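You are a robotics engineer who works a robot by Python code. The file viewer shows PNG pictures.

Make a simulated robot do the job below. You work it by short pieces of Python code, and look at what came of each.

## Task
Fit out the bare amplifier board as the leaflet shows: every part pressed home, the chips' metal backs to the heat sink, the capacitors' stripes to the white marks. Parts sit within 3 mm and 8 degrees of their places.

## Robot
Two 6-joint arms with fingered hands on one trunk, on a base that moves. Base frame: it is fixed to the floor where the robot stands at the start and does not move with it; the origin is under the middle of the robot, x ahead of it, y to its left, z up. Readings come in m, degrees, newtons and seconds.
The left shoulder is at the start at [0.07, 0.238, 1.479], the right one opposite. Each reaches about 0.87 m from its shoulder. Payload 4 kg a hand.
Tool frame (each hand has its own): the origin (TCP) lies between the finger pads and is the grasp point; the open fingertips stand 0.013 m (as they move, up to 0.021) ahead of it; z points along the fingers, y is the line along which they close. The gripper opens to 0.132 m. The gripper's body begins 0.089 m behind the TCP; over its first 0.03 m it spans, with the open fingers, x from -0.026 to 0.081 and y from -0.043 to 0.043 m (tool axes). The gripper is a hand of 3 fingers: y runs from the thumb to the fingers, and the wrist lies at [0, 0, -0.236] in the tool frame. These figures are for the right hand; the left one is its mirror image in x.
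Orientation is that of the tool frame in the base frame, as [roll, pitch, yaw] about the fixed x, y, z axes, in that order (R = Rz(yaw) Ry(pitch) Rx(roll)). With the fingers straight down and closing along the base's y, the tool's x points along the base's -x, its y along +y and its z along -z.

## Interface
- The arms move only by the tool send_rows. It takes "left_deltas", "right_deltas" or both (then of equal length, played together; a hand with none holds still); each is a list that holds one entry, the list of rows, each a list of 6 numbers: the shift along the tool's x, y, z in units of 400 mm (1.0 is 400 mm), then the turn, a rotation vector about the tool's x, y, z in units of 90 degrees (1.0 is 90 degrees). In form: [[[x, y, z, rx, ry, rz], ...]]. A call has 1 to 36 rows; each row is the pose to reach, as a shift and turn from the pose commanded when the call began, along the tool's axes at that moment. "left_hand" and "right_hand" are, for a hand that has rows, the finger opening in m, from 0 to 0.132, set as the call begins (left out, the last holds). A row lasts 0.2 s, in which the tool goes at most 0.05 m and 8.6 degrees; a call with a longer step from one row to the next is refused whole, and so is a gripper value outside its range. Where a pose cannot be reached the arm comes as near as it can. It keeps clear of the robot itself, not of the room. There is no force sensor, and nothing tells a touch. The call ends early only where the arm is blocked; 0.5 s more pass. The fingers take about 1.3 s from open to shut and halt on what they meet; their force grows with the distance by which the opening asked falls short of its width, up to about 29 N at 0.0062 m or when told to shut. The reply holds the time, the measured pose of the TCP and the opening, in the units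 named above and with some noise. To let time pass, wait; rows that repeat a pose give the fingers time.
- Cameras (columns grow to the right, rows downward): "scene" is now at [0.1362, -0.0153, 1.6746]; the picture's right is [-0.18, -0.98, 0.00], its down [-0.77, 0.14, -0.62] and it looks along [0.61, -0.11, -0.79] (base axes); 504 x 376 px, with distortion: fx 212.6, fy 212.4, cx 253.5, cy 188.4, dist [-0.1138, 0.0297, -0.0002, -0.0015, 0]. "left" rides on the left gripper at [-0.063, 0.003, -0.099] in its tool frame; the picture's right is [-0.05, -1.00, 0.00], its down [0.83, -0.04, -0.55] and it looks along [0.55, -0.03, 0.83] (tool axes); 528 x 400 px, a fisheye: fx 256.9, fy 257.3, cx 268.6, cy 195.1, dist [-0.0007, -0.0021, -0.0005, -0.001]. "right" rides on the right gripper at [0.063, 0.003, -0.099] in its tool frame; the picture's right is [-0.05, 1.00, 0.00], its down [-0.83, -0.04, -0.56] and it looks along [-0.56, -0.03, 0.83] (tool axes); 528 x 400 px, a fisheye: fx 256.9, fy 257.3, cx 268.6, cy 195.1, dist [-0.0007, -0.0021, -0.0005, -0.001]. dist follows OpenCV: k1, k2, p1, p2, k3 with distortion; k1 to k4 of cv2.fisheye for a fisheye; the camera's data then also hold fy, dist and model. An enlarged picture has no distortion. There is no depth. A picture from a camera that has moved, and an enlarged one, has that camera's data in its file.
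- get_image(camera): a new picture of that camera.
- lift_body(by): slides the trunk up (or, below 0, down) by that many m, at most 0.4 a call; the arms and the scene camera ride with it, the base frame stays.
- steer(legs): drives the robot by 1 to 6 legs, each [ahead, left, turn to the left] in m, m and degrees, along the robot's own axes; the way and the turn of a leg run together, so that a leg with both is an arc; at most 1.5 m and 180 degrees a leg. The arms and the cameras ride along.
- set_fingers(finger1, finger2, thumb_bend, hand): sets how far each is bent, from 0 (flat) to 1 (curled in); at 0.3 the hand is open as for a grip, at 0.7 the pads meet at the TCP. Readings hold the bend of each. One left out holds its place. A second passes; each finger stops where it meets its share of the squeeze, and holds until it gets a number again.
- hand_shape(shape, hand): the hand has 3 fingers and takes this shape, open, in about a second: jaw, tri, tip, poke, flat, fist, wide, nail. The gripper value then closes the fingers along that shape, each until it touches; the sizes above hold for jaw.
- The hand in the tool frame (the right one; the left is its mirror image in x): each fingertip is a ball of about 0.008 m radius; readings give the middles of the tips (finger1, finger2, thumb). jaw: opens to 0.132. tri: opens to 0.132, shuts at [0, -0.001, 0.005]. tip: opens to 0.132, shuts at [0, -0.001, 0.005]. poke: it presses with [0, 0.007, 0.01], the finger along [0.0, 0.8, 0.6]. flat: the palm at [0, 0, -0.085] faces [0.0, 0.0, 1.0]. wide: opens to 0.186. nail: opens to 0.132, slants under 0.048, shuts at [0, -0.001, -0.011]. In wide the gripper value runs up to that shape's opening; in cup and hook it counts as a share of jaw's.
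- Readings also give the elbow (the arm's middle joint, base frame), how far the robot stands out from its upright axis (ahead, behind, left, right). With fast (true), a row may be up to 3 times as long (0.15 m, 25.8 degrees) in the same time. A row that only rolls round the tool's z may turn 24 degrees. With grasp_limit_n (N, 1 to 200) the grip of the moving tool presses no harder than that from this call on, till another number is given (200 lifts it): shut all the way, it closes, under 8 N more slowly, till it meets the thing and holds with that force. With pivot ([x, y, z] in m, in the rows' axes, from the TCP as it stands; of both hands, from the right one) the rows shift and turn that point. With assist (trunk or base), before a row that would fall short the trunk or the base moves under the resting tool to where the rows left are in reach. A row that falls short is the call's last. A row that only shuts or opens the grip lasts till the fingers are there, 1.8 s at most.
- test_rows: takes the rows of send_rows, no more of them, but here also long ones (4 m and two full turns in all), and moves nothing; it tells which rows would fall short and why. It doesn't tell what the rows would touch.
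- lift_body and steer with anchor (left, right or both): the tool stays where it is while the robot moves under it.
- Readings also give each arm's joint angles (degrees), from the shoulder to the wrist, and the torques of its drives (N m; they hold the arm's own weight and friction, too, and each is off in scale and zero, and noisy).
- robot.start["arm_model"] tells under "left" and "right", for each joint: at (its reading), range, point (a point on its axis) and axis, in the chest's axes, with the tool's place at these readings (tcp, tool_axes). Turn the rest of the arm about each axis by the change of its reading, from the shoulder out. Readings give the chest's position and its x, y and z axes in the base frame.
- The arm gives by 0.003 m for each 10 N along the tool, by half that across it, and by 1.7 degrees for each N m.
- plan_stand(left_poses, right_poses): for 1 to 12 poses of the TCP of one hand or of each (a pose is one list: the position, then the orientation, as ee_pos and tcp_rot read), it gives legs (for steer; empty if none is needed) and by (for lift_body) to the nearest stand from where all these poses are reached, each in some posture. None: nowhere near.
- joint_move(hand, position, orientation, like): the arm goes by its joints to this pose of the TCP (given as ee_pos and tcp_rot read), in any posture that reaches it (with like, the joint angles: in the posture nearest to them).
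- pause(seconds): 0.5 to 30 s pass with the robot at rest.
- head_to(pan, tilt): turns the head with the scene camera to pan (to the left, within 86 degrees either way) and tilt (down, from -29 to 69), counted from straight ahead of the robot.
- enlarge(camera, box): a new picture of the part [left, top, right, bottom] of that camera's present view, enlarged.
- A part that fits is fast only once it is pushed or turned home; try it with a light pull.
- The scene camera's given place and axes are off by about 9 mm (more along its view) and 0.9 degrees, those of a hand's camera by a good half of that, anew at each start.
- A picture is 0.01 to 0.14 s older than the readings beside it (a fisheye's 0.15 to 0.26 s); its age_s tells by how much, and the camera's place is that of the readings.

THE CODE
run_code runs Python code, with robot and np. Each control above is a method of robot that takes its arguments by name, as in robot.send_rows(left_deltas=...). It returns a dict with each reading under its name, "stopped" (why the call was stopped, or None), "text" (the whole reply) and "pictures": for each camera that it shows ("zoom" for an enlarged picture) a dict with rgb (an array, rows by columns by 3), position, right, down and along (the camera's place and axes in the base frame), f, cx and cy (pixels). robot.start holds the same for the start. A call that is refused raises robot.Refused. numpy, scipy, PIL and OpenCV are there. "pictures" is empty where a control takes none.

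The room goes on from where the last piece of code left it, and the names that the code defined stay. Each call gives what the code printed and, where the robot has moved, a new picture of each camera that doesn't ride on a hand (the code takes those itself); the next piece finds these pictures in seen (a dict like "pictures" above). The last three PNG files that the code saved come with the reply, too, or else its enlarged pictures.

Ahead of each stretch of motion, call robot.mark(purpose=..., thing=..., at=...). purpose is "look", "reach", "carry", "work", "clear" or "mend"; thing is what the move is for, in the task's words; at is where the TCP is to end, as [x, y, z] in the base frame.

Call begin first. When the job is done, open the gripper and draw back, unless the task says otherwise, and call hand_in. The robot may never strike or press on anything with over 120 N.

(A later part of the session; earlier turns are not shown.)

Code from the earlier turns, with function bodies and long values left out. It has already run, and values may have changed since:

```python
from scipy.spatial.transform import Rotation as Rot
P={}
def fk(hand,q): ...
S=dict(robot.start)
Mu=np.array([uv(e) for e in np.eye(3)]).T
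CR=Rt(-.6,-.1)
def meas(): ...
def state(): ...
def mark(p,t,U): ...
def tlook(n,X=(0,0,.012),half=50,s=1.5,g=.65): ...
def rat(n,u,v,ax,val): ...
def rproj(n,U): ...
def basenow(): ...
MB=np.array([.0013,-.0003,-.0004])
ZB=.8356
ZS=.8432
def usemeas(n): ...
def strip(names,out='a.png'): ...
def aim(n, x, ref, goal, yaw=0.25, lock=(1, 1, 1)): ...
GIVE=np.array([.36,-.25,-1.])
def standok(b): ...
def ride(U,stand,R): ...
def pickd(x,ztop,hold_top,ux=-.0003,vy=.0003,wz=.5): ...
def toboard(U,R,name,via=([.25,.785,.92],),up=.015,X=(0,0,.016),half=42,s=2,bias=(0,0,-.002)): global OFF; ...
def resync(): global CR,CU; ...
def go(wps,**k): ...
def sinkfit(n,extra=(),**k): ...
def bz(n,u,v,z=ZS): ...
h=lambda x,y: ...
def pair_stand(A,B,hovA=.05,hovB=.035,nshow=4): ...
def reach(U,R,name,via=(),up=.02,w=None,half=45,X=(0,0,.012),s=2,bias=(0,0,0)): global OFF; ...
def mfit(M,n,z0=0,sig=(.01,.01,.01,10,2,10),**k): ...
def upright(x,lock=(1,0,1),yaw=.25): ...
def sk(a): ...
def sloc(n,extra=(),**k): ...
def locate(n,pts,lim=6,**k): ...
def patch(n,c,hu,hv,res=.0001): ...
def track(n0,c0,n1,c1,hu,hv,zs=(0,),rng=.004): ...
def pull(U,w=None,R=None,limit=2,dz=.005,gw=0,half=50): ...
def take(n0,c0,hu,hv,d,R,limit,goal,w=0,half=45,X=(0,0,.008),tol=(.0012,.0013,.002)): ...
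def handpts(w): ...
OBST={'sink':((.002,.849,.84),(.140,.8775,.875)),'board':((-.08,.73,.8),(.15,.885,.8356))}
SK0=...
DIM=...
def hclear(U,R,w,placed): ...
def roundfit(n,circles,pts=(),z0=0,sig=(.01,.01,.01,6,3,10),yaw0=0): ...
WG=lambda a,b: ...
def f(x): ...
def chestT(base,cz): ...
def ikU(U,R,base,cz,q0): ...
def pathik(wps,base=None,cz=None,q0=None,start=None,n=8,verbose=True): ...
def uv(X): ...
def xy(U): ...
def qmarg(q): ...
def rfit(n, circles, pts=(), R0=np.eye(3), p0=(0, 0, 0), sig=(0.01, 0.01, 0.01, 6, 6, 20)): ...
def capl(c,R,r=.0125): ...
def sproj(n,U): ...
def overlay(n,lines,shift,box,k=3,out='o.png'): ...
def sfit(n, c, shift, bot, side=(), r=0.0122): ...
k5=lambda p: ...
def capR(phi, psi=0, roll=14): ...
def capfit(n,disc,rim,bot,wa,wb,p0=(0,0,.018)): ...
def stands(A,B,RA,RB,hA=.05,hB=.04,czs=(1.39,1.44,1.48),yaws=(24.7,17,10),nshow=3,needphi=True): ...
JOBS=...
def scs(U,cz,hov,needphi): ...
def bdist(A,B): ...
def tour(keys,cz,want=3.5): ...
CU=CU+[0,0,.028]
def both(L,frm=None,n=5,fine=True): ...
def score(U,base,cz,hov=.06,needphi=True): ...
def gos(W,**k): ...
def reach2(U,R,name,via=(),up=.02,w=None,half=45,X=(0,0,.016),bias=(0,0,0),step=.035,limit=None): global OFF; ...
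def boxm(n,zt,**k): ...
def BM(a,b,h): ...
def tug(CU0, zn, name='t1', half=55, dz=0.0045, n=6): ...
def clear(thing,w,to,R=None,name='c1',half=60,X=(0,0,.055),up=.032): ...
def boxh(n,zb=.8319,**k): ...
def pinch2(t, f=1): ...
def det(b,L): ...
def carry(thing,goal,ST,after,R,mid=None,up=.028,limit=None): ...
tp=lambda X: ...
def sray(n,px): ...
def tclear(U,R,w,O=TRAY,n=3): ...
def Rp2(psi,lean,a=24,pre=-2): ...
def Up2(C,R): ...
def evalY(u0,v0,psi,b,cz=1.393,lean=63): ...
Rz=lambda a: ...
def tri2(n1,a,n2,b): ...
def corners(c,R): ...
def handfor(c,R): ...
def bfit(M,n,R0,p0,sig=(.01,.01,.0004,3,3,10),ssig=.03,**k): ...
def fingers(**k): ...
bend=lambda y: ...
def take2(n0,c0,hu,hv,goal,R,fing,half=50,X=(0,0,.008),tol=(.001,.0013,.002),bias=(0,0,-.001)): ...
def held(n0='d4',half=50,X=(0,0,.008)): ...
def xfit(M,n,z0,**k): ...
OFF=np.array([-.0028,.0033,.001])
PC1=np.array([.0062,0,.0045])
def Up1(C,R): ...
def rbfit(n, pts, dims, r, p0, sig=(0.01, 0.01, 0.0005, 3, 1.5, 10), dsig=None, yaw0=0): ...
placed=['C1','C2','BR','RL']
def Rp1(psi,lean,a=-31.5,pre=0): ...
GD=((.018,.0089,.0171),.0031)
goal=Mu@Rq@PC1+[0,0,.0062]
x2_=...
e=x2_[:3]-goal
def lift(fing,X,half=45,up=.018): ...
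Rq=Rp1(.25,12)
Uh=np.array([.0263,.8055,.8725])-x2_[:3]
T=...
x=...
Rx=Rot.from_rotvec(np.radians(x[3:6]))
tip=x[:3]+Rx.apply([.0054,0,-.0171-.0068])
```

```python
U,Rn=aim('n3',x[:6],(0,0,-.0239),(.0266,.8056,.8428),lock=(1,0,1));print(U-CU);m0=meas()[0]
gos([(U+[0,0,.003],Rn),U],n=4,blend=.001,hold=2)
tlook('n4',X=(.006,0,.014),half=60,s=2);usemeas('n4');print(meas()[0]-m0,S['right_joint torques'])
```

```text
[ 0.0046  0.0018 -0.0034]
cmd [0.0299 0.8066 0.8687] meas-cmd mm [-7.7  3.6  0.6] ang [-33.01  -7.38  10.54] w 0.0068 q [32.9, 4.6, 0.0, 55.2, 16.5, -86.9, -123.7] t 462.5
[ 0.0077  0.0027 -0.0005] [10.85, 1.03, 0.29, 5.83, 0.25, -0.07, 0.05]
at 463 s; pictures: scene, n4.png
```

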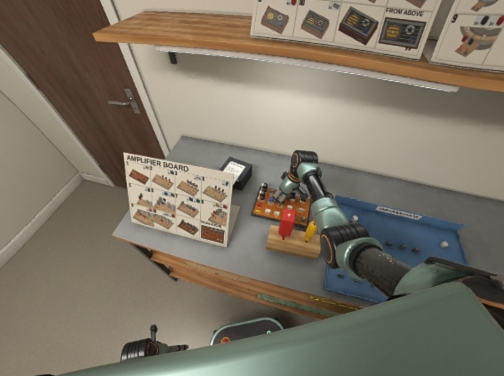

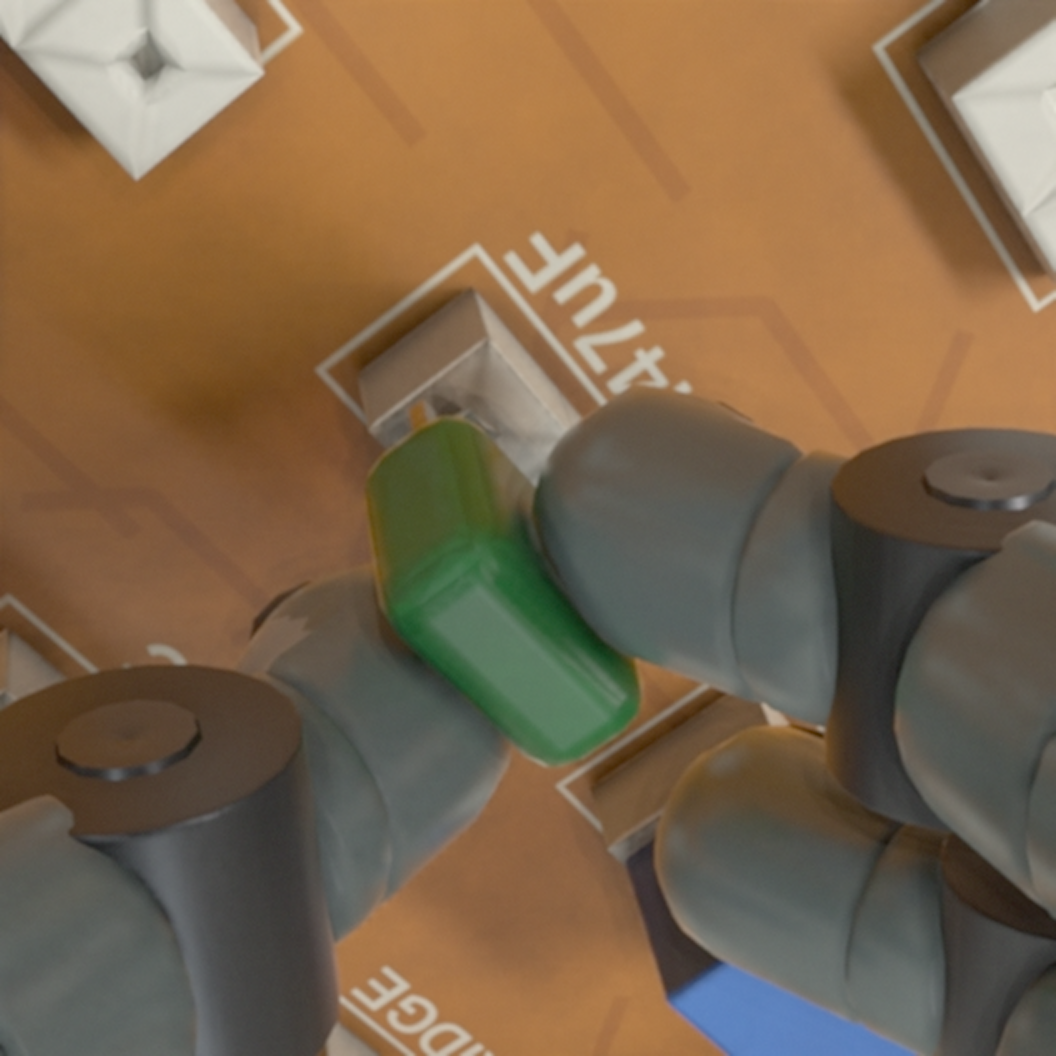

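```python
T=locate('n4',[((.0089,.7698,ZB),(1037,307)),((.0327,.7699,ZB),(877,48)),((-.0026,.8213,ZB),(560,787)),((.0381,.8122,ZB),(320,371)),((.0382,.7985,ZB),(476,246)),((.0361,.8006,ZS),(488,340))],lim=8)
print([bz('n4',*p_,z_).round(4) for p_,z_ in [((299,30),ZB),((136,179),ZS),((263,72),ZS),((148,62),.8422)]])
def keep(n0,x0,n1):
    # same in-hand pose as in n0, expressed for picture n1
    D=Mu@P[n1]['CR']@P[n0]['CR'].T@Mu.T;return np.r_[D@x0[:3],np.degrees((Rot.from_matrix(D)*Rot.from_rotvec(np.radians(x0[3:6]))).as_rotvec())]
x4=keep('n3',x,'n4');Rx=Rot.from_rotvec(np.radians(x4[3:6]));print(x4,'tips mid',T+x4[:3]+Rx.apply([0,0,-.0239]))
Ut=T+[-.002,0,-.0105];print(hclear(Ut,CR,.004,placed),hclear(Ut+[0,-.001,0],Mu.T@Rot.from_euler('x',3,degrees=True).as_matrix()@Mu@CR,.004,placed))
```

```text
n4 TCP in board frame [0.0259 0.8095 0.8689] minus reading [ 2.3 -0.4  0. ] minus cmd [-4.   2.9  0.2] rms 2.8
[array([0.0567, 0.7985]), array([0.0585, 0.8106]), array([0.0585, 0.8005]), array([0.0629, 0.8055])]
[ 0.0052 -0.0029  0.0008 -0.1541  0.4733  0.5781] tips mid [0.031  0.8066 0.8458]
tab2:0.2 tab2:1.8
at 463 s; pictures: none, as the robot has not moved
```

```python
Rn=Mu.T@Rot.from_euler('x',2,degrees=True).as_matrix()@Mu@CR;m0=meas()[0]
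gos([(CU+[-.0038,-.0017,-.0022],Rn)],n=3,hold=2)
tlook('n5',X=(.006,0,.014),half=60,s=2);usemeas('n5');print(meas()[0]-m0,S['right_joint torques'])
```

```text
cmd [0.0261 0.8049 0.8665] meas-cmd mm [-7.5  4.  -0. ] ang [-32.78  -5.21  11.24] w 0.0067 q [30.9, 3.7, 0.0, 58.1, 14.9, -85.7, -123.2] t 463.6
[-0.0036 -0.0014 -0.0028] [11.12, 0.48, 0.22, 5.32, 0.3, -0.05, 0.06]
at 464 s; pictures: scene, n5.png
```

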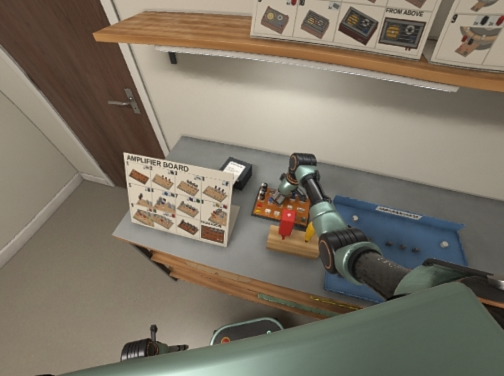

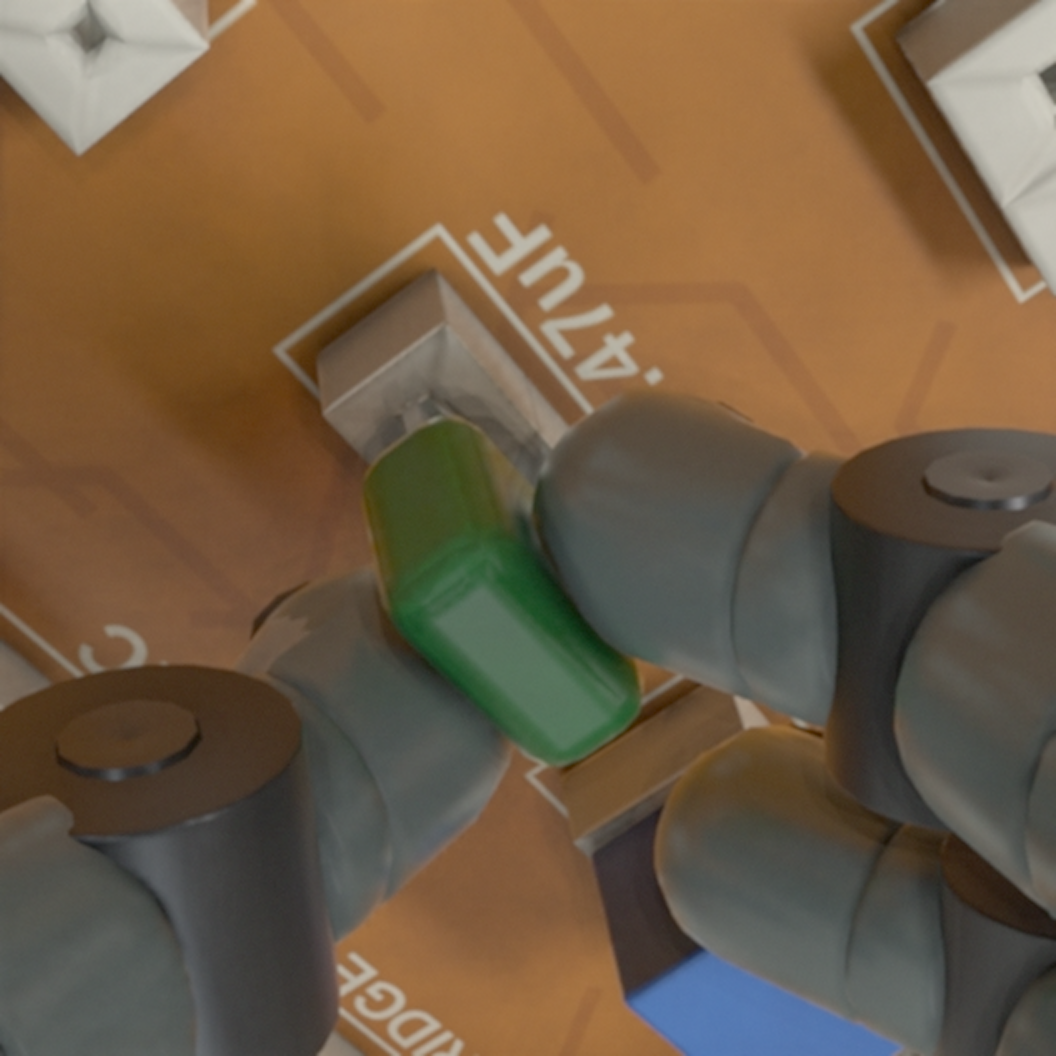

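```python
T=locate('n5',[((.0089,.7698,ZB),(1022,298)),((.0327,.7699,ZB),(855,28)),((-.0026,.8213,ZB),(529,776)),((.0381,.8122,ZB),(277,350)),((.0382,.7985,ZB),(440,227)),((.0361,.8006,ZS),(443,325)),((.0361,.8106,ZS),(323,413))],lim=8)
x5=rbfit('n5',[(450,419),(421,427),(387,452),(367,480),(365,512),(379,582),(398,632),(450,684),(520,748),(555,766),(590,755),(630,722),(641,690),(498,455),(520,480)],*GD,keep('n3',x,'n5')[:3],sig=(.001,.001,.0005,6,6,8))
Rx=Rot.from_rotvec(np.radians(x5[3:6]));print('tips mid',T+x5[:3]+Rx.apply([0,0,-.0239]),'hole px',rproj('n5',np.array([.0316,.8056,.8422])-T))
```

```text
n5 TCP in board frame [0.0221 0.8076 0.8667] minus reading [ 2.1 -1.   0.7] minus cmd [-4.1  2.7  0.2] rms 3.0
n5 pos mm [ 5.1 -2.9  0.6] rot [ 2.5 -0.3  0.8] dims [18.   8.9 17.1  3.1] rms mm 0.07
tips mid [0.0273 0.8058 0.8434] hole px [[425.4807 412.4974]]
at 464 s; pictures: none, as the robot has not moved
```

```python
mark('work','press green capacitor home in F1',[*SK0['F1'],.859]);CU0=CU.copy();m0=meas()[0]
gos([CU+[-.0005,-.0002,-.004],CU+[.0006,-.0012,-.013]],n=7,hold=2,blend=.002)
tlook('n6',X=(.006,0,.014),half=60,s=2);usemeas('n6');print(meas()[0]-m0,S['right_joint torques'],S['right_fingertips'])
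```

```text
cmd [0.0267 0.8037 0.8535] meas-cmd mm [-6.9  3.5  0.5] ang [-32.71  -5.2   11.3 ] w 0.0085 q [30.9, 3.7, 0.0, 56.0, 15.0, -83.5, -123.8] t 465.5
[ 0.0012 -0.0017 -0.0124] [8.86, 2.25, 0.19, 4.81, -0.03, -0.85, 0.05] [[0.0117, 0.0075, 0.0042], [-0.0118, 0.0154, 0.0047], [-0.0007, -0.0119, 0.0044]]
at 466 s; pictures: scene, n6.png
```

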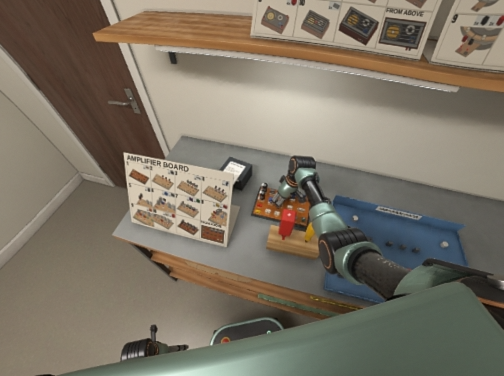

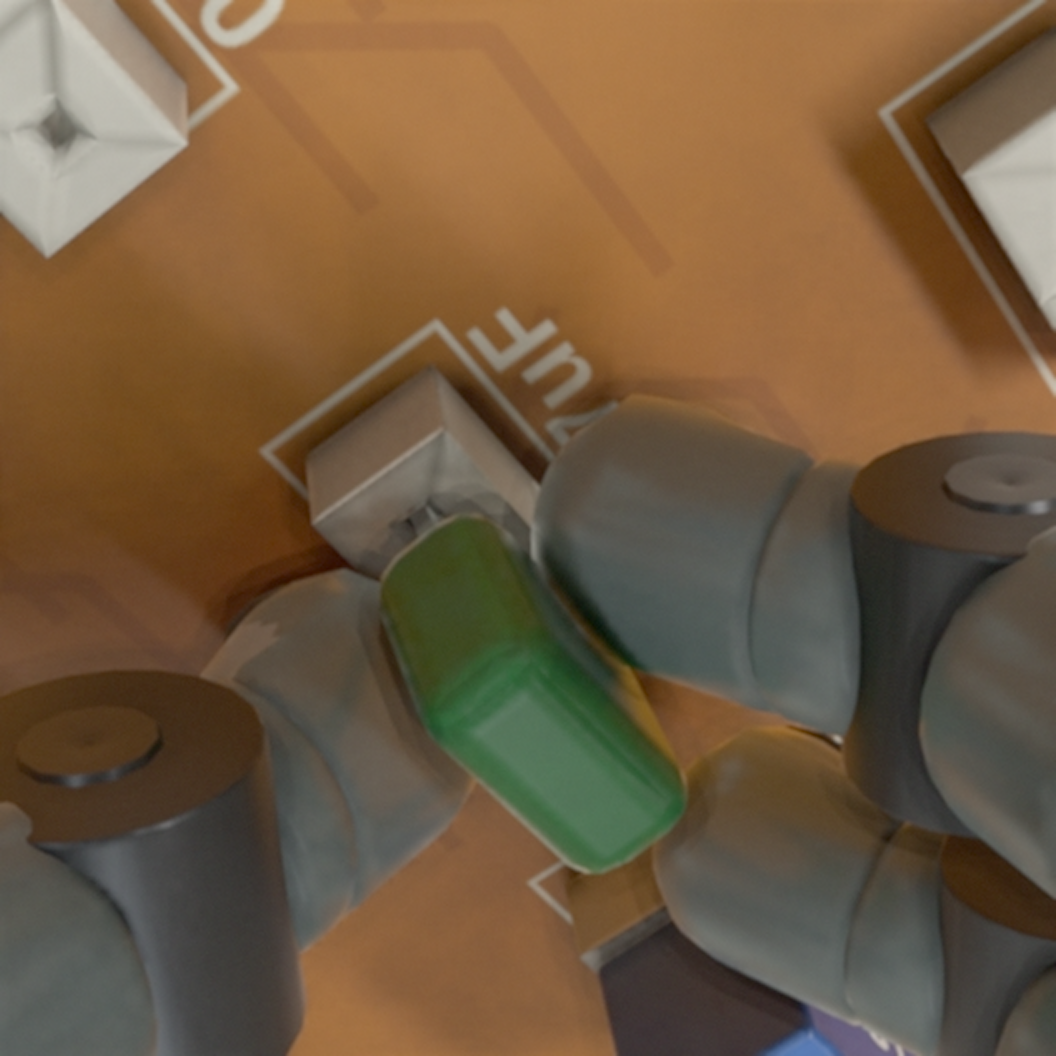

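```python
import inspect
print(GD,PC1,MB,GIVE,OFF,CU,DIM,placed if 'placed' in globals() else None,JOBS)
state();print(S['right_fingertips'],S['right_bend'])
```

```text
((0.018, 0.0089, 0.0171), 0.0031) [0.0062 0.     0.0045] [ 0.0013 -0.0003 -0.0004] [ 0.36 -0.25 -1.  ] [-0.0043  0.0042 -0.0012] [0.0267 0.8037 0.8535] {'C1': (0.025, 0.025, 0.8815), 'C2': (0.025, 0.025, 0.8815), 'BR': (0.022, 0.006, 0.862), 'RL': (0.0195, 0.0149, 0.86), 'F1': (0.018, 0.0089, 0.86), 'F2': (0.018, 0.0089, 0.86), 'TONE': (0.03, 0.006, 0.866), 'A3': (0.019, 0.005, 0.859), 'A1': (0.019, 0.005, 0.859), 'O1': (0.018, 0.012, 0.861), 'O2': (0.018, 0.012, 0.861), 'VOL': (0.018, 0.018, 0.858), 'BASS': (0.018, 0.018, 0.858), 'TREB': (0.018, 0.018, 0.858)} ['C1', 'C2', 'BR', 'RL'] {'C2': ((0.6096, 0.5714, 0.858), 0.87), 'BR': ((0.3603, 0.5725, 0.848), 0.859), 'RL': ((0.5433, 0.5681, 0.846), 0.858), 'F1': ((0.2994, 0.6451, 0.846), 0.857), 'F2': ((0.4839, 0.6446, 0.846), 0.857), 'TONE': ((0.6713, 0.6463, 0.852), 0.863), 'A3': ((0.4221, 0.645, 0.846), 0.857), 'A1': ((0.607, 0.644, 0.846), 0.857), 'O1': ((0.3607, 0.6473, 0.846), 0.858), 'O2': ((0.5461, 0.6449, 0.846), 0.858), 'VOL': ((0.7419, 0.665, 0.838), 0.856), 'BASS': ((0.3468, 0.8287, 0.838), 0.856), 'TREB': ((0.7271, 0.8014, 0.838), 0.856)}
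cmd [0.0267 0.8037 0.8535] meas-cmd mm [-6.9  3.5  0.5] ang [-32.71  -5.2   11.3 ] w 0.0085 q [30.9, 3.7, 0.0, 56.0, 15.0, -83.5, -123.8] t 465.5
[[0.0117, 0.0075, 0.0042], [-0.0118, 0.0154, 0.0047], [-0.0007, -0.0119, 0.0044]] [0.7, 0.66, 0.68]
at 466 s; pictures: none, as the robot has not moved
```

```python
tlook('n7',X=(0,0,.008),s=2,half=45);usemeas('n7');P['n7']['T']=meas()[0]+MB;print(P['n7']['T'])
```

```text
[0.0211 0.8068 0.8537]
at 466 s; pictures: n7.png
```

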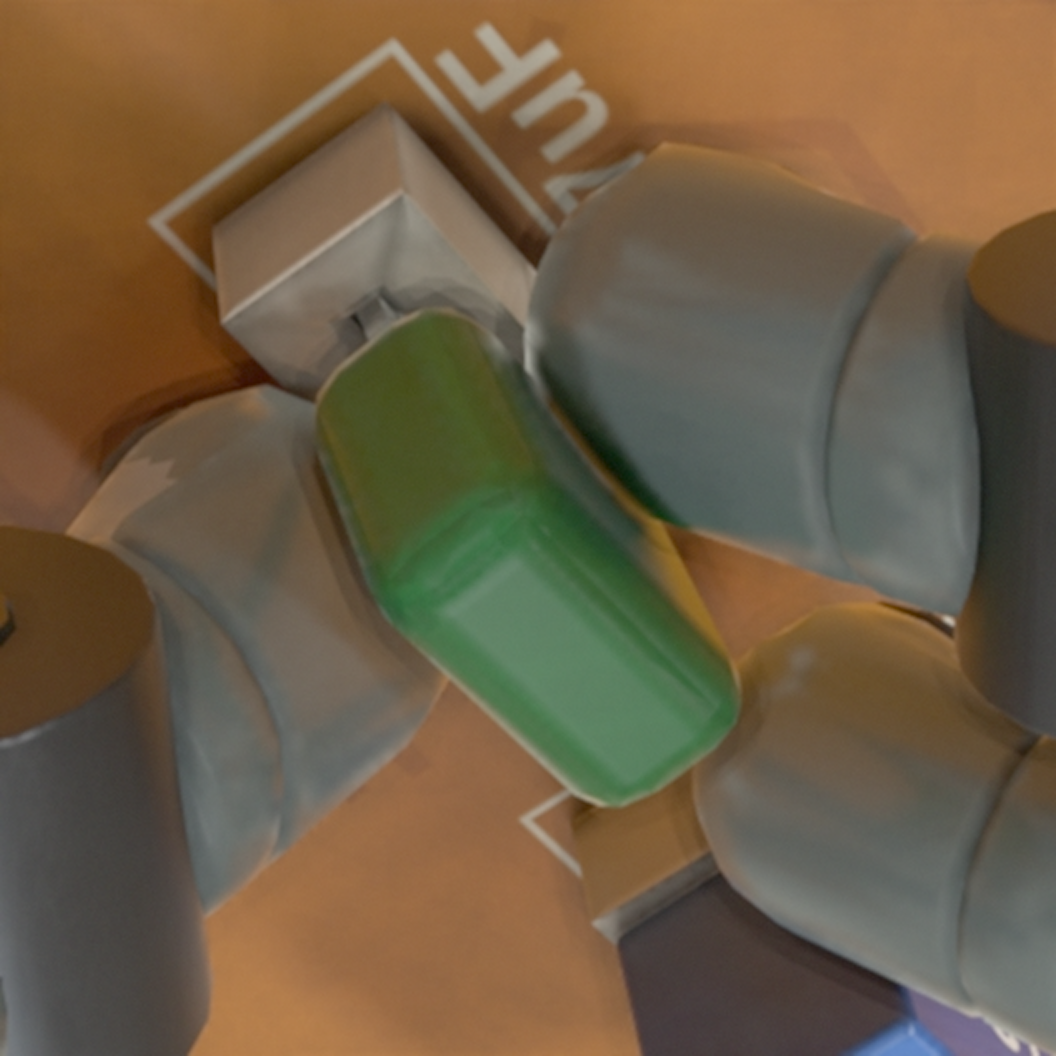

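```python
T=locate('n7',[((.0381,.8122,ZB),(153,221)),((.0381,.7985,ZB),(392,42)),((-.0026,.8213,ZB),(524,820))])
print(bz('n7',223,321),bz('n7',402,190), bz('n7',385,103,ZB), bz('n7',213,230,ZB))
sil=[(317,410),(324,460),(348,537),(385,612),(450,672),(560,775),(610,805),(660,787),(728,732),(741,700),(470,320),(440,310),(400,320),(350,360)]
x=rbfit('n7',sil,*GD,p0=np.array([.0263,.8056,.864])-T,sig=(.01,.01,.005,5,5,10))
print(x[:3]+T)
for z in (.860,.862,.864,.866,.868):
    x=rbfit('n7',sil,*GD,p0=np.array([.0263,.8056,z])-T,sig=(.01,.01,.0001,5,5,10));R=Rot.from_rotvec(np.radians(x[3:6]));print(x[:3]+T,'bottom',x[:3]+T+R.apply([0,0,-.0171]))
```

```text
n7 TCP in board frame [0.0206 0.8068 0.853 ] minus reading [-0.5 -0.1 -0.6] minus cmd [-6.1  3.1 -0.5] rms 2.8
[0.036  0.8105] [0.0361 0.8006] [0.0361 0.8006] [0.036  0.8105]
n7 pos mm [ 5.  -4.1 10.5] rot [7.9 2.3 1.6] dims [18.   8.9 17.1  3.1] rms mm 0.05
[0.0256 0.8027 0.8635]
n7 pos mm [ 1.5 -2.6  7.3] rot [ 5.9 -5.9  0.8] dims [18.   8.9 17.1  3.1] rms mm 0.23
[0.0221 0.8041 0.8603] bottom [0.0238 0.8059 0.8433]
n7 pos mm [ 3.2 -3.4  9.1] rot [ 7.  -3.   0.7] dims [18.   8.9 17.1  3.1] rms mm 0.1
[0.0238 0.8034 0.8621] bottom [0.0246 0.8054 0.8451]
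n7 pos mm [ 5.6 -4.3 11. ] rot [8.1 3.9 1.8] dims [18.   8.9 17.1  3.1] rms mm 0.05
[0.0263 0.8025 0.864 ] bottom [0.0251 0.8049 0.8471]
n7 pos mm [ 8.  -5.2 12.9] rot [9.5 9.5 2.4] dims [18.   8.9 17.1  3.1] rms mm 0.12
[0.0286 0.8016 0.8659] bottom [0.0257 0.8043 0.8493]
n7 pos mm [10.4 -6.2 14.9] rot [11.4 15.   2. ] dims [18.   8.9 17.1  3.1] rms mm 0.19
[0.031  0.8006 0.8679] bottom [0.0266 0.8038 0.8517]
at 466 s; pictures: none, as the robot has not moved
```

```python
R=P['n7']['CR'];tp=np.array(S['right_fingertips']);B=tp@(Mu@R).T+T;print(B)
print('hole',rat('n7',362,317,'u',.0316-T[0])+T, rat('n7',362,317,'v',.8056-T[1])+T)
print(OBST)
for n in ['n4','n5','n6','d3','d4','d5']:
    if n in P: print(n,P[n]['S']['right_fingertips'],P[n]['S']['right_bend'],P[n]['S']['right_joint torques'])
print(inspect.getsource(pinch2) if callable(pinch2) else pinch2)
print(S.keys())
```

```text
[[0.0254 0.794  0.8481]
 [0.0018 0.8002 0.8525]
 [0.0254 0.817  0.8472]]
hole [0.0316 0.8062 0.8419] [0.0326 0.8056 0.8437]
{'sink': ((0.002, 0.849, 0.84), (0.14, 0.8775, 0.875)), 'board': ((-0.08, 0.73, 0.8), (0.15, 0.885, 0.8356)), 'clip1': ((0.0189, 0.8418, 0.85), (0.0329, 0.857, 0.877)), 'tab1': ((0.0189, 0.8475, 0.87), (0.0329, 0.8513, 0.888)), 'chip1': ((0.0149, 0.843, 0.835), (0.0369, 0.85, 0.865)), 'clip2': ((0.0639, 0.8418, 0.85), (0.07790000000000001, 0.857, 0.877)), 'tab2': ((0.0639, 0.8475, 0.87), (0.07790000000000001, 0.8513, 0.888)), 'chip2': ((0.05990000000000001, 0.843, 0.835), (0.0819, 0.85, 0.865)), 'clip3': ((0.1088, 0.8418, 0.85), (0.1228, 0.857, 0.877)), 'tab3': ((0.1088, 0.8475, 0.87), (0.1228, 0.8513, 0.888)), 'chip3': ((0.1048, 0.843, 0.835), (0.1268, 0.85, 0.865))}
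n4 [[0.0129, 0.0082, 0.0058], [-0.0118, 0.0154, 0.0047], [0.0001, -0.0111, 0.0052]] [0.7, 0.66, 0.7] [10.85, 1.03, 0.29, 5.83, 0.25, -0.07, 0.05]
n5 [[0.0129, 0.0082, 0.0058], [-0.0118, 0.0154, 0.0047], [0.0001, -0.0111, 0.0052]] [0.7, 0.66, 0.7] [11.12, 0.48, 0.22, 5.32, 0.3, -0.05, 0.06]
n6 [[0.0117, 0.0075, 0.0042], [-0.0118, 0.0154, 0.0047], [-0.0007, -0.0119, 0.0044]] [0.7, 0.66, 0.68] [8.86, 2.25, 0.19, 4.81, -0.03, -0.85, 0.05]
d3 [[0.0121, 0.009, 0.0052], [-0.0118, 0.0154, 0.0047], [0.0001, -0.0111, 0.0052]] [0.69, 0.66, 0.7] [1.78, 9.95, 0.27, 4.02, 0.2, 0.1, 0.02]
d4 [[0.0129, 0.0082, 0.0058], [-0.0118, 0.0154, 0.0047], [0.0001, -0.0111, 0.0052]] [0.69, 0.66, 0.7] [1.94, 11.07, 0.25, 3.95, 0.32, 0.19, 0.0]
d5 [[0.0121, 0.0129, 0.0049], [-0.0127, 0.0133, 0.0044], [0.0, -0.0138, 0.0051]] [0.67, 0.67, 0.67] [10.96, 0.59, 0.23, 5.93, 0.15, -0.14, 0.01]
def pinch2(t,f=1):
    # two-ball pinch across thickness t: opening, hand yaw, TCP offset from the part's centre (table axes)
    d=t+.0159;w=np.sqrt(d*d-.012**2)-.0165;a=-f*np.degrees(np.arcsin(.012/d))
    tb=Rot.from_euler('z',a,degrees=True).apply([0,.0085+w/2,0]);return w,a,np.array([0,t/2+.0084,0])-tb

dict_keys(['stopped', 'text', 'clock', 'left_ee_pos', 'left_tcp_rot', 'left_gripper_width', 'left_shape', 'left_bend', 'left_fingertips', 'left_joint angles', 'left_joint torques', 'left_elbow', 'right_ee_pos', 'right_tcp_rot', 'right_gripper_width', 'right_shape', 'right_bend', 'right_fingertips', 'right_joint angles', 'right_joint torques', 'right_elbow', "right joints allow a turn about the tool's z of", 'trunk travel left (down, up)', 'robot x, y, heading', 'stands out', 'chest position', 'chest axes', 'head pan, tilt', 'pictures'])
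at 466 s; pictures: none, as the robot has not moved
```

```python
print(P['n5']['T'],P['n5']['CU'],CU0)
m5=P['n5']['T']+Mu@P['n5']['CR']@np.array([.006,-.0012,.0046]);print('ball mid at n5',m5)
goal=np.array([.0263,.8052,.8700]);U=CU0+goal-m5;print(U,hclear(U+OFF,CR,.004,placed))
mark('work','green capacitor into F1',U+OFF)
fingers(finger1=.694,thumb_bend=.679)
gos([np.array([(CU[0]+U[0])/2,(CU[1]+U[1])/2,CU[2]+.006]),U],n=7,hold=2,blend=.003)
tlook('n8',X=(0,0,.014),s=2,half=45);usemeas('n8');P['n8']['T']=meas()[0]+MB;print(P['n8']['T'],S['right_fingertips'])
```

```text
[0.0221 0.8076 0.8667] [0.0261 0.8049 0.8665] [0.0261 0.8049 0.8665]
ball mid at n5 [0.0267 0.8052 0.8611]
[0.0258 0.8049 0.8754] tab1:8.2
tips [[0.0125, 0.0102, 0.004], [-0.0118, 0.0154, 0.0047], [-0.0005, -0.0115, 0.0052]] [0.69, 0.66, 0.7] w 0.009 t 466.8
cmd [0.0258 0.8049 0.8754] meas-cmd mm [-6.6  2.2  0.1] ang [-32.73  -5.23  11.21] w 0.0114 q [30.5, 3.9, 0.0, 60.4, 15.1, -87.5, -122.8] t 468.8
[0.0204 0.8068 0.875 ] [[0.0122, 0.0083, 0.0048], [-0.0118, 0.0154, 0.0047], [-0.0003, -0.0139, 0.004]]
at 469 s; pictures: scene, n8.png
```

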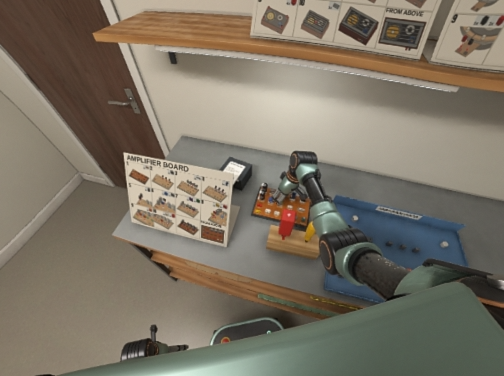

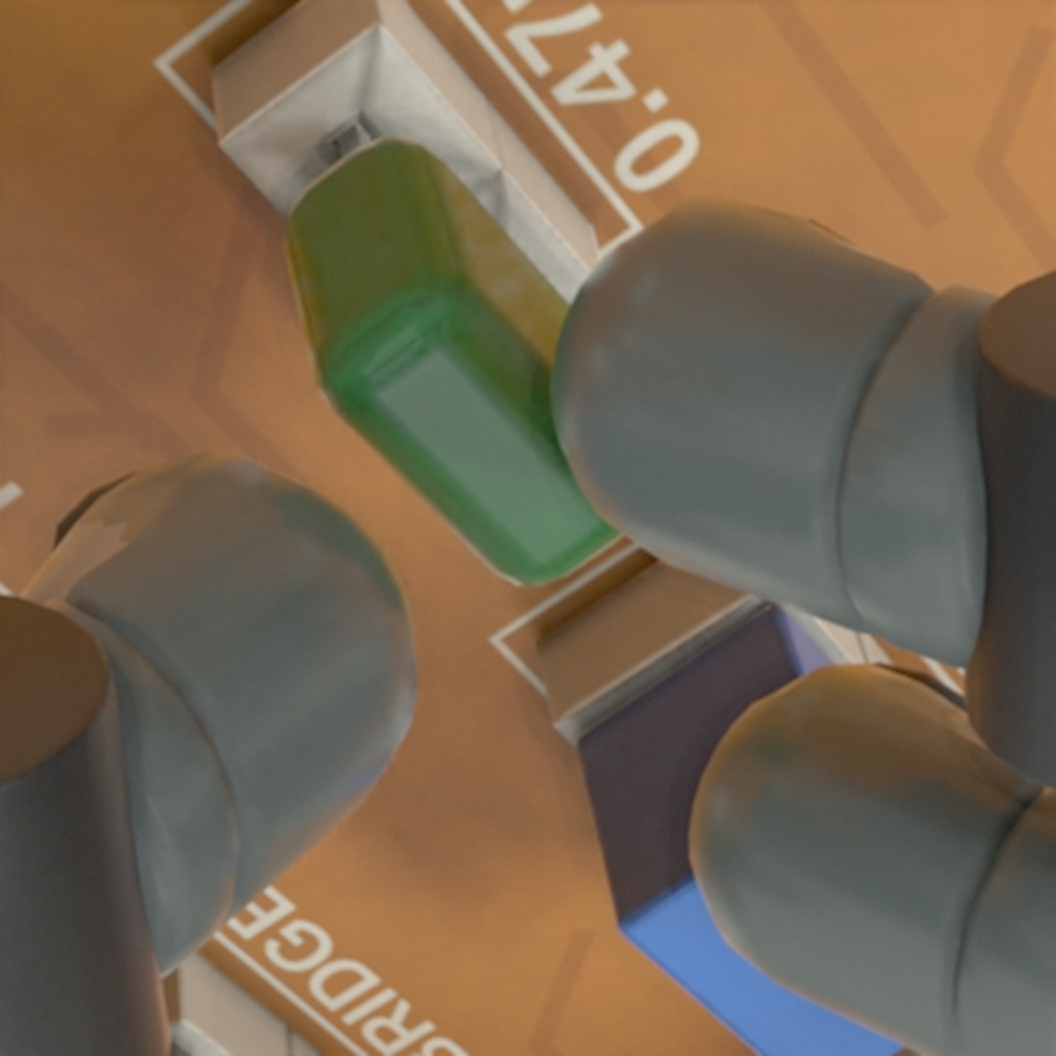

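```python
T=locate('n8',[((.0381,.8122,ZB),(159,65)),((.0147,.7985,ZB),(639,227)),((-.0026,.8213,ZB),(495,640))])
print(bz('n8',220,141),bz('n8',381,27))
sil=[(288,225),(289,270),(302,325),(326,395),(385,455),(490,565),(530,584),(575,570),(612,544),(560,297),(480,210),(425,150),(395,139),(360,147),(315,188)]
x=rbfit('n8',sil,*GD,p0=np.array([.0263,.8056,.864])-T,sig=(.01,.01,.005,5,5,10))
R=Rot.from_rotvec(np.radians(x[3:6]));print(x[:3]+T,'bottom',x[:3]+T+R.apply([0,0,-.0171]))
for z in (.862,.864,.866):
    x=rbfit('n8',sil,*GD,p0=np.array([.0263,.8056,z])-T,sig=(.01,.01,.0001,5,5,10));R=Rot.from_rotvec(np.radians(x[3:6]));print(x[:3]+T,'bottom',x[:3]+T+R.apply([0,0,-.0171]))
print(np.array(S['right_fingertips'])@(Mu@P['n8']['CR']).T+T)
```

```text
n8 TCP in board frame [0.0215 0.8077 0.8747] minus reading [ 1.1  0.9 -0.3] minus cmd [-4.2  2.8 -0.7] rms 2.5
[0.0363 0.8104] [0.036  0.8007]
n8 pos mm [  4.6  -3.1 -10.2] rot [3.9 2.1 1.1] dims [18.   8.9 17.1  3.1] rms mm 0.06
[0.0261 0.8046 0.8645] bottom [0.0255 0.8057 0.8475]
n8 pos mm [  2.3  -2.1 -12.7] rot [ 2.2 -3.7  0.2] dims [18.   8.9 17.1  3.1] rms mm 0.1
[0.0238 0.8056 0.8621] bottom [0.0249 0.8062 0.845 ]
n8 pos mm [  4.1  -2.9 -10.7] rot [3.6 1.  0.9] dims [18.   8.9 17.1  3.1] rms mm 0.06
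[0.0257 0.8048 0.864 ] bottom [0.0254 0.8058 0.8469]
n8 pos mm [ 5.9 -3.7 -8.8] rot [4.7 5.  1.5] dims [18.   8.9 17.1  3.1] rms mm 0.07
[0.0274 0.804  0.866 ] bottom [0.0259 0.8054 0.849 ]
[[0.0262 0.794  0.8693]
 [0.0027 0.8011 0.8742]
 [0.0278 0.8194 0.8689]]
at 469 s; pictures: none, as the robot has not moved
```

```python
fingers(finger1=.712,thumb_bend=.716)
print(S['right_joint torques']);tq0=np.array(S['right_joint torques'])
U0=CU.copy()
go([U0+[0,0,-.003],U0+[0,0,-.003]+GIVE*.010],n=8,hold=2,blend=.002);print(S['right_joint torques'],S['right_fingertips'])
tlook('n9',X=(0,0,.014),s=2,half=45);usemeas('n9');P['n9']['T']=meas()[0]+MB;print(P['n9']['T'])
```

```text
tips [[0.0119, 0.0072, 0.004], [-0.0118, 0.0154, 0.0047], [0.0002, -0.0083, 0.0031]] [0.71, 0.66, 0.7] w 0.0036 t 469.7
[10.87, 1.07, 0.24, 5.6, 0.28, -0.02, 0.04]
cmd [0.0294 0.8024 0.8624] meas-cmd mm [-8.6  4.6  7.7] ang [-32.68  -4.84  11.53] w 0.0034 q [30.4, 4.1, 0.0, 59.2, 15.4, -85.8, -123.3] t 472.2
[4.63, 1.55, 0.25, 1.95, -0.6, -0.94, 0.07] [[0.0119, 0.0072, 0.004], [-0.0118, 0.0154, 0.0047], [-0.0001, -0.0068, 0.0032]]
[0.0221 0.8067 0.8697]
at 472 s; pictures: scene, n9.png
```

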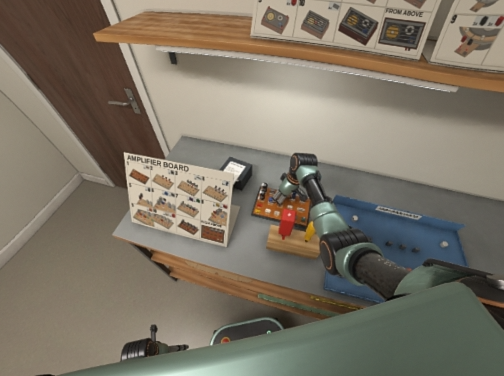

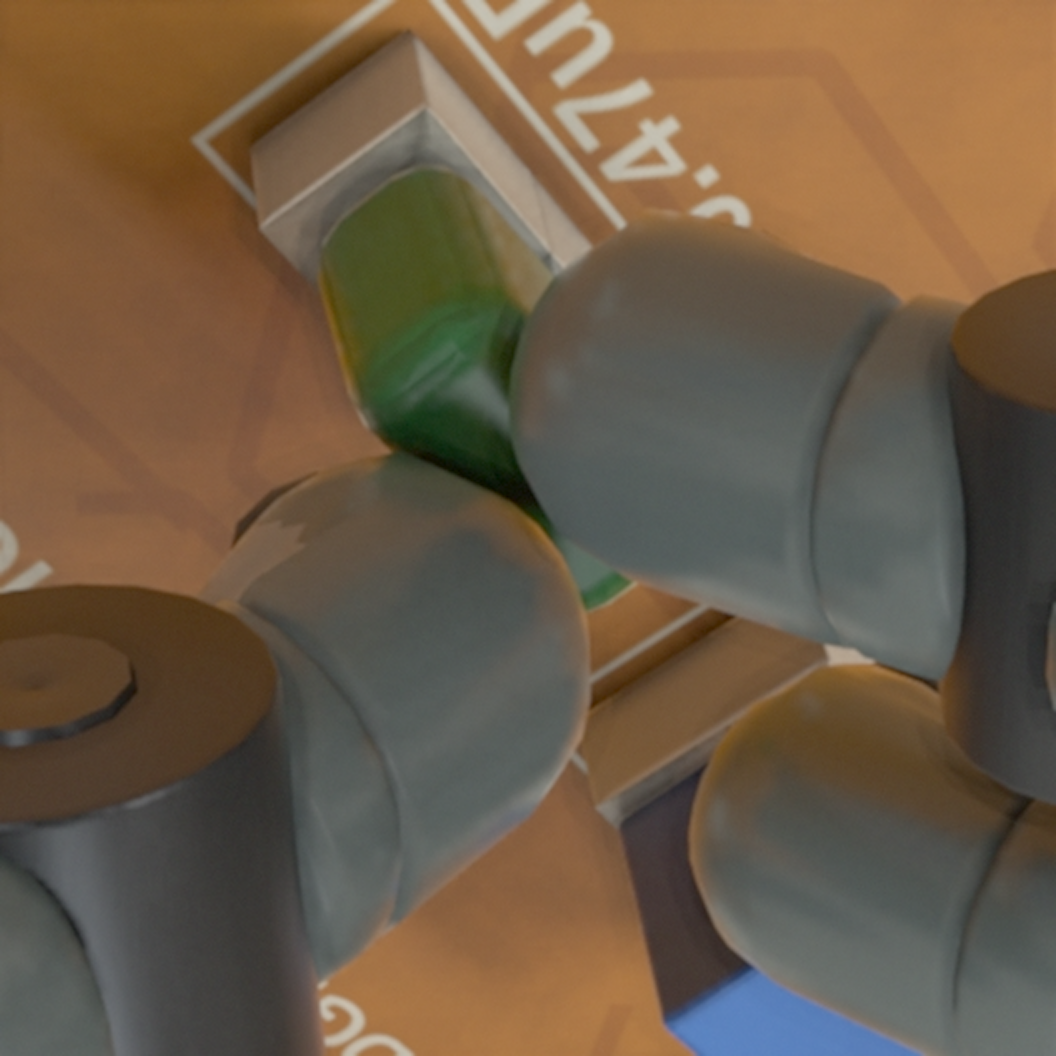

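```python
T=locate('n9',[((.0381,.8122,ZB),(196,140)),((.0361,.8105,ZS),(260,225)),((.0361,.8006,ZS),(427,107)),((.0361,.8006,ZB),(410,31))])
sil=[(321,255),(322,290),(335,345),(356,405),(380,438),(595,609),(628,589),(548,268),(500,213),(462,178),(432,168),(395,177),(345,215)]
x=rbfit('n9',sil,*GD,p0=np.array([.0263,.8056,.861])-T,sig=(.01,.01,.005,5,5,10))
R=Rot.from_rotvec(np.radians(x[3:6]));print(x[:3]+T,'bottom',x[:3]+T+R.apply([0,0,-.0171]))
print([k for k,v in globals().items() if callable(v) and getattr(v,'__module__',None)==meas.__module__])
```

```text
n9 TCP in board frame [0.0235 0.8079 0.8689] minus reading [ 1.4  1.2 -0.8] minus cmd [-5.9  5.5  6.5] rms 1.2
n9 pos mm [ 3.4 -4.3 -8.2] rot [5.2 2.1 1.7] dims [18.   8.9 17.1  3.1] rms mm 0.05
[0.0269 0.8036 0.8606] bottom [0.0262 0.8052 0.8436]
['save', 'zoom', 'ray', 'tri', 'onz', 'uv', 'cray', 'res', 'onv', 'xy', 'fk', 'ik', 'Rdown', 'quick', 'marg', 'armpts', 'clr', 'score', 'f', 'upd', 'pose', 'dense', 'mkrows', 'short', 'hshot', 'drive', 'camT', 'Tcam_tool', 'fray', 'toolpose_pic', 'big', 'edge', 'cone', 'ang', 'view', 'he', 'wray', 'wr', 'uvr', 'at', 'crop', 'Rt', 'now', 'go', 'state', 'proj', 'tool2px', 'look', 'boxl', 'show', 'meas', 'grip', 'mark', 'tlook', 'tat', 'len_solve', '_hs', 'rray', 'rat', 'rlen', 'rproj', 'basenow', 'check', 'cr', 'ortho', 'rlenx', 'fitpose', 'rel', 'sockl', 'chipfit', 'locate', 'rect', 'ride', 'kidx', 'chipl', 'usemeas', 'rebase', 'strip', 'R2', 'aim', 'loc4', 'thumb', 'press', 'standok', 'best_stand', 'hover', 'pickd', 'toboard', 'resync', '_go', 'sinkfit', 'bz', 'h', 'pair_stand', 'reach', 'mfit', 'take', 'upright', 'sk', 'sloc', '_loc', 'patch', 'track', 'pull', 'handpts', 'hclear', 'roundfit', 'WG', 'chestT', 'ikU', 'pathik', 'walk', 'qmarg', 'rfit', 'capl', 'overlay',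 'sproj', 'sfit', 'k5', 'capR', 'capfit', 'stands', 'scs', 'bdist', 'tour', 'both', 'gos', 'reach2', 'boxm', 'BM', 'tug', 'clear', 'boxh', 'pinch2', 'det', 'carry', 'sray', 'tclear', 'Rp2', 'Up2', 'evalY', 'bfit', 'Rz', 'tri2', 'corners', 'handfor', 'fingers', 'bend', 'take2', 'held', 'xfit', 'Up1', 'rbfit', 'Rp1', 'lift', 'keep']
at 472 s; pictures: none, as the robot has not moved
```

```python
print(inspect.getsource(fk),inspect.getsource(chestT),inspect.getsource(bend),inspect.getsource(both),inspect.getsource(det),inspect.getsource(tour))
def force(tq0,tq=None):
    q=np.array(S['right_joint angles'],float);o,A=chestT(basenow(),S['chest position'][2]);p0=fk('right',q)[0];J=[]
    for i in range(7):
        d=np.zeros(7);d[i]=.1;J.append(A@(fk('right',q+d)[0]-p0)/np.radians(.1))
    J=np.array(J);dt=np.array(S['right_joint torques'] if tq is None else tq)-tq0;k=[0,1,3,4,5]
    return np.linalg.lstsq(J[k],dt[k],rcond=None)[0].round(1)
print(force(tq0))
```

```text
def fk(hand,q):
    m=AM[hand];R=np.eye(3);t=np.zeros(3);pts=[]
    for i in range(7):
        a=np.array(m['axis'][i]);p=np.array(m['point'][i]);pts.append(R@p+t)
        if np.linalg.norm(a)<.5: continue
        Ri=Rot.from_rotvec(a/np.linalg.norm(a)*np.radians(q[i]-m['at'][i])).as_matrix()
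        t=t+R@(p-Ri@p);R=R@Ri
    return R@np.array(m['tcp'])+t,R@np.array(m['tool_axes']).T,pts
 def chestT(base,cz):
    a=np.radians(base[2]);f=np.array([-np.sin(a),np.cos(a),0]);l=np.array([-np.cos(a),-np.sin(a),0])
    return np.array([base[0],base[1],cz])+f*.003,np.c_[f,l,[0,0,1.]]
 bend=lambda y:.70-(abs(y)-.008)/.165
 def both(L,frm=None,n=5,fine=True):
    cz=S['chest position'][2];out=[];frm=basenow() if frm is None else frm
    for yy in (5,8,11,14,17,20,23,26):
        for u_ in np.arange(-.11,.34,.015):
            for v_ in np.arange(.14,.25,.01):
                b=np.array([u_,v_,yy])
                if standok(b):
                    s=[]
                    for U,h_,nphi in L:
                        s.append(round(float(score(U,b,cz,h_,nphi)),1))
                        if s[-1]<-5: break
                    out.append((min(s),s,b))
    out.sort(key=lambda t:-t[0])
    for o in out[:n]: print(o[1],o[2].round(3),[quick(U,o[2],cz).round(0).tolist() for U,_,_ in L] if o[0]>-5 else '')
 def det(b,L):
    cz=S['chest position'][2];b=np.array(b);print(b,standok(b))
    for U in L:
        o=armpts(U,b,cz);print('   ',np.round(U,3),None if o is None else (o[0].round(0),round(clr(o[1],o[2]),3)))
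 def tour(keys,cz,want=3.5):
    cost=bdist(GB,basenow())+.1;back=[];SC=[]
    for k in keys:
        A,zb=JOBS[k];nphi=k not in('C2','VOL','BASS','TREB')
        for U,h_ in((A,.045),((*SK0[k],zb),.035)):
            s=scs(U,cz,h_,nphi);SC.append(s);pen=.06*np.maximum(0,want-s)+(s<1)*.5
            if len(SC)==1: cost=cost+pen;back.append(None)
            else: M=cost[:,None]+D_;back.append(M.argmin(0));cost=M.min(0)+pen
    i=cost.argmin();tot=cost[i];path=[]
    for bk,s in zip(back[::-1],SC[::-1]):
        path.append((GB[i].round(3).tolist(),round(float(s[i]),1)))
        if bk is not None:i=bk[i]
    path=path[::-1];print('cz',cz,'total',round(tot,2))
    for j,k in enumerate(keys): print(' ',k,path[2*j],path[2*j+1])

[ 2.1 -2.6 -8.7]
at 472 s; pictures: none, as the robot has not moved
```

```python
go([CU+np.array([.0014,-.0002,-.006])],n=4,hold=2);print(S['right_joint torques'],force(tq0),S['right_fingertips'])
tlook('n10',X=(0,0,.014),s=2,half=45);usemeas('n10');P['n10']['T']=meas()[0]+MB;print(P['n10']['T'])
```

```text
cmd [0.0308 0.8022 0.8564] meas-cmd mm [-9.1  6.4 12.3] ang [-32.66  -4.61  11.71] w 0.0034 q [30.6, 4.2, 0.0, 58.6, 15.4, -85.2, -123.5] t 473.4
[1.17, 0.79, 0.31, -0.34, -0.74, -1.44, 0.05] [  1.7  -4.3 -14. ] [[0.012, 0.0073, 0.0037], [-0.0118, 0.0154, 0.0047], [0.0008, -0.0072, 0.0041]]
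[0.023  0.8083 0.8683]
at 473 s; pictures: scene, n10.png
```

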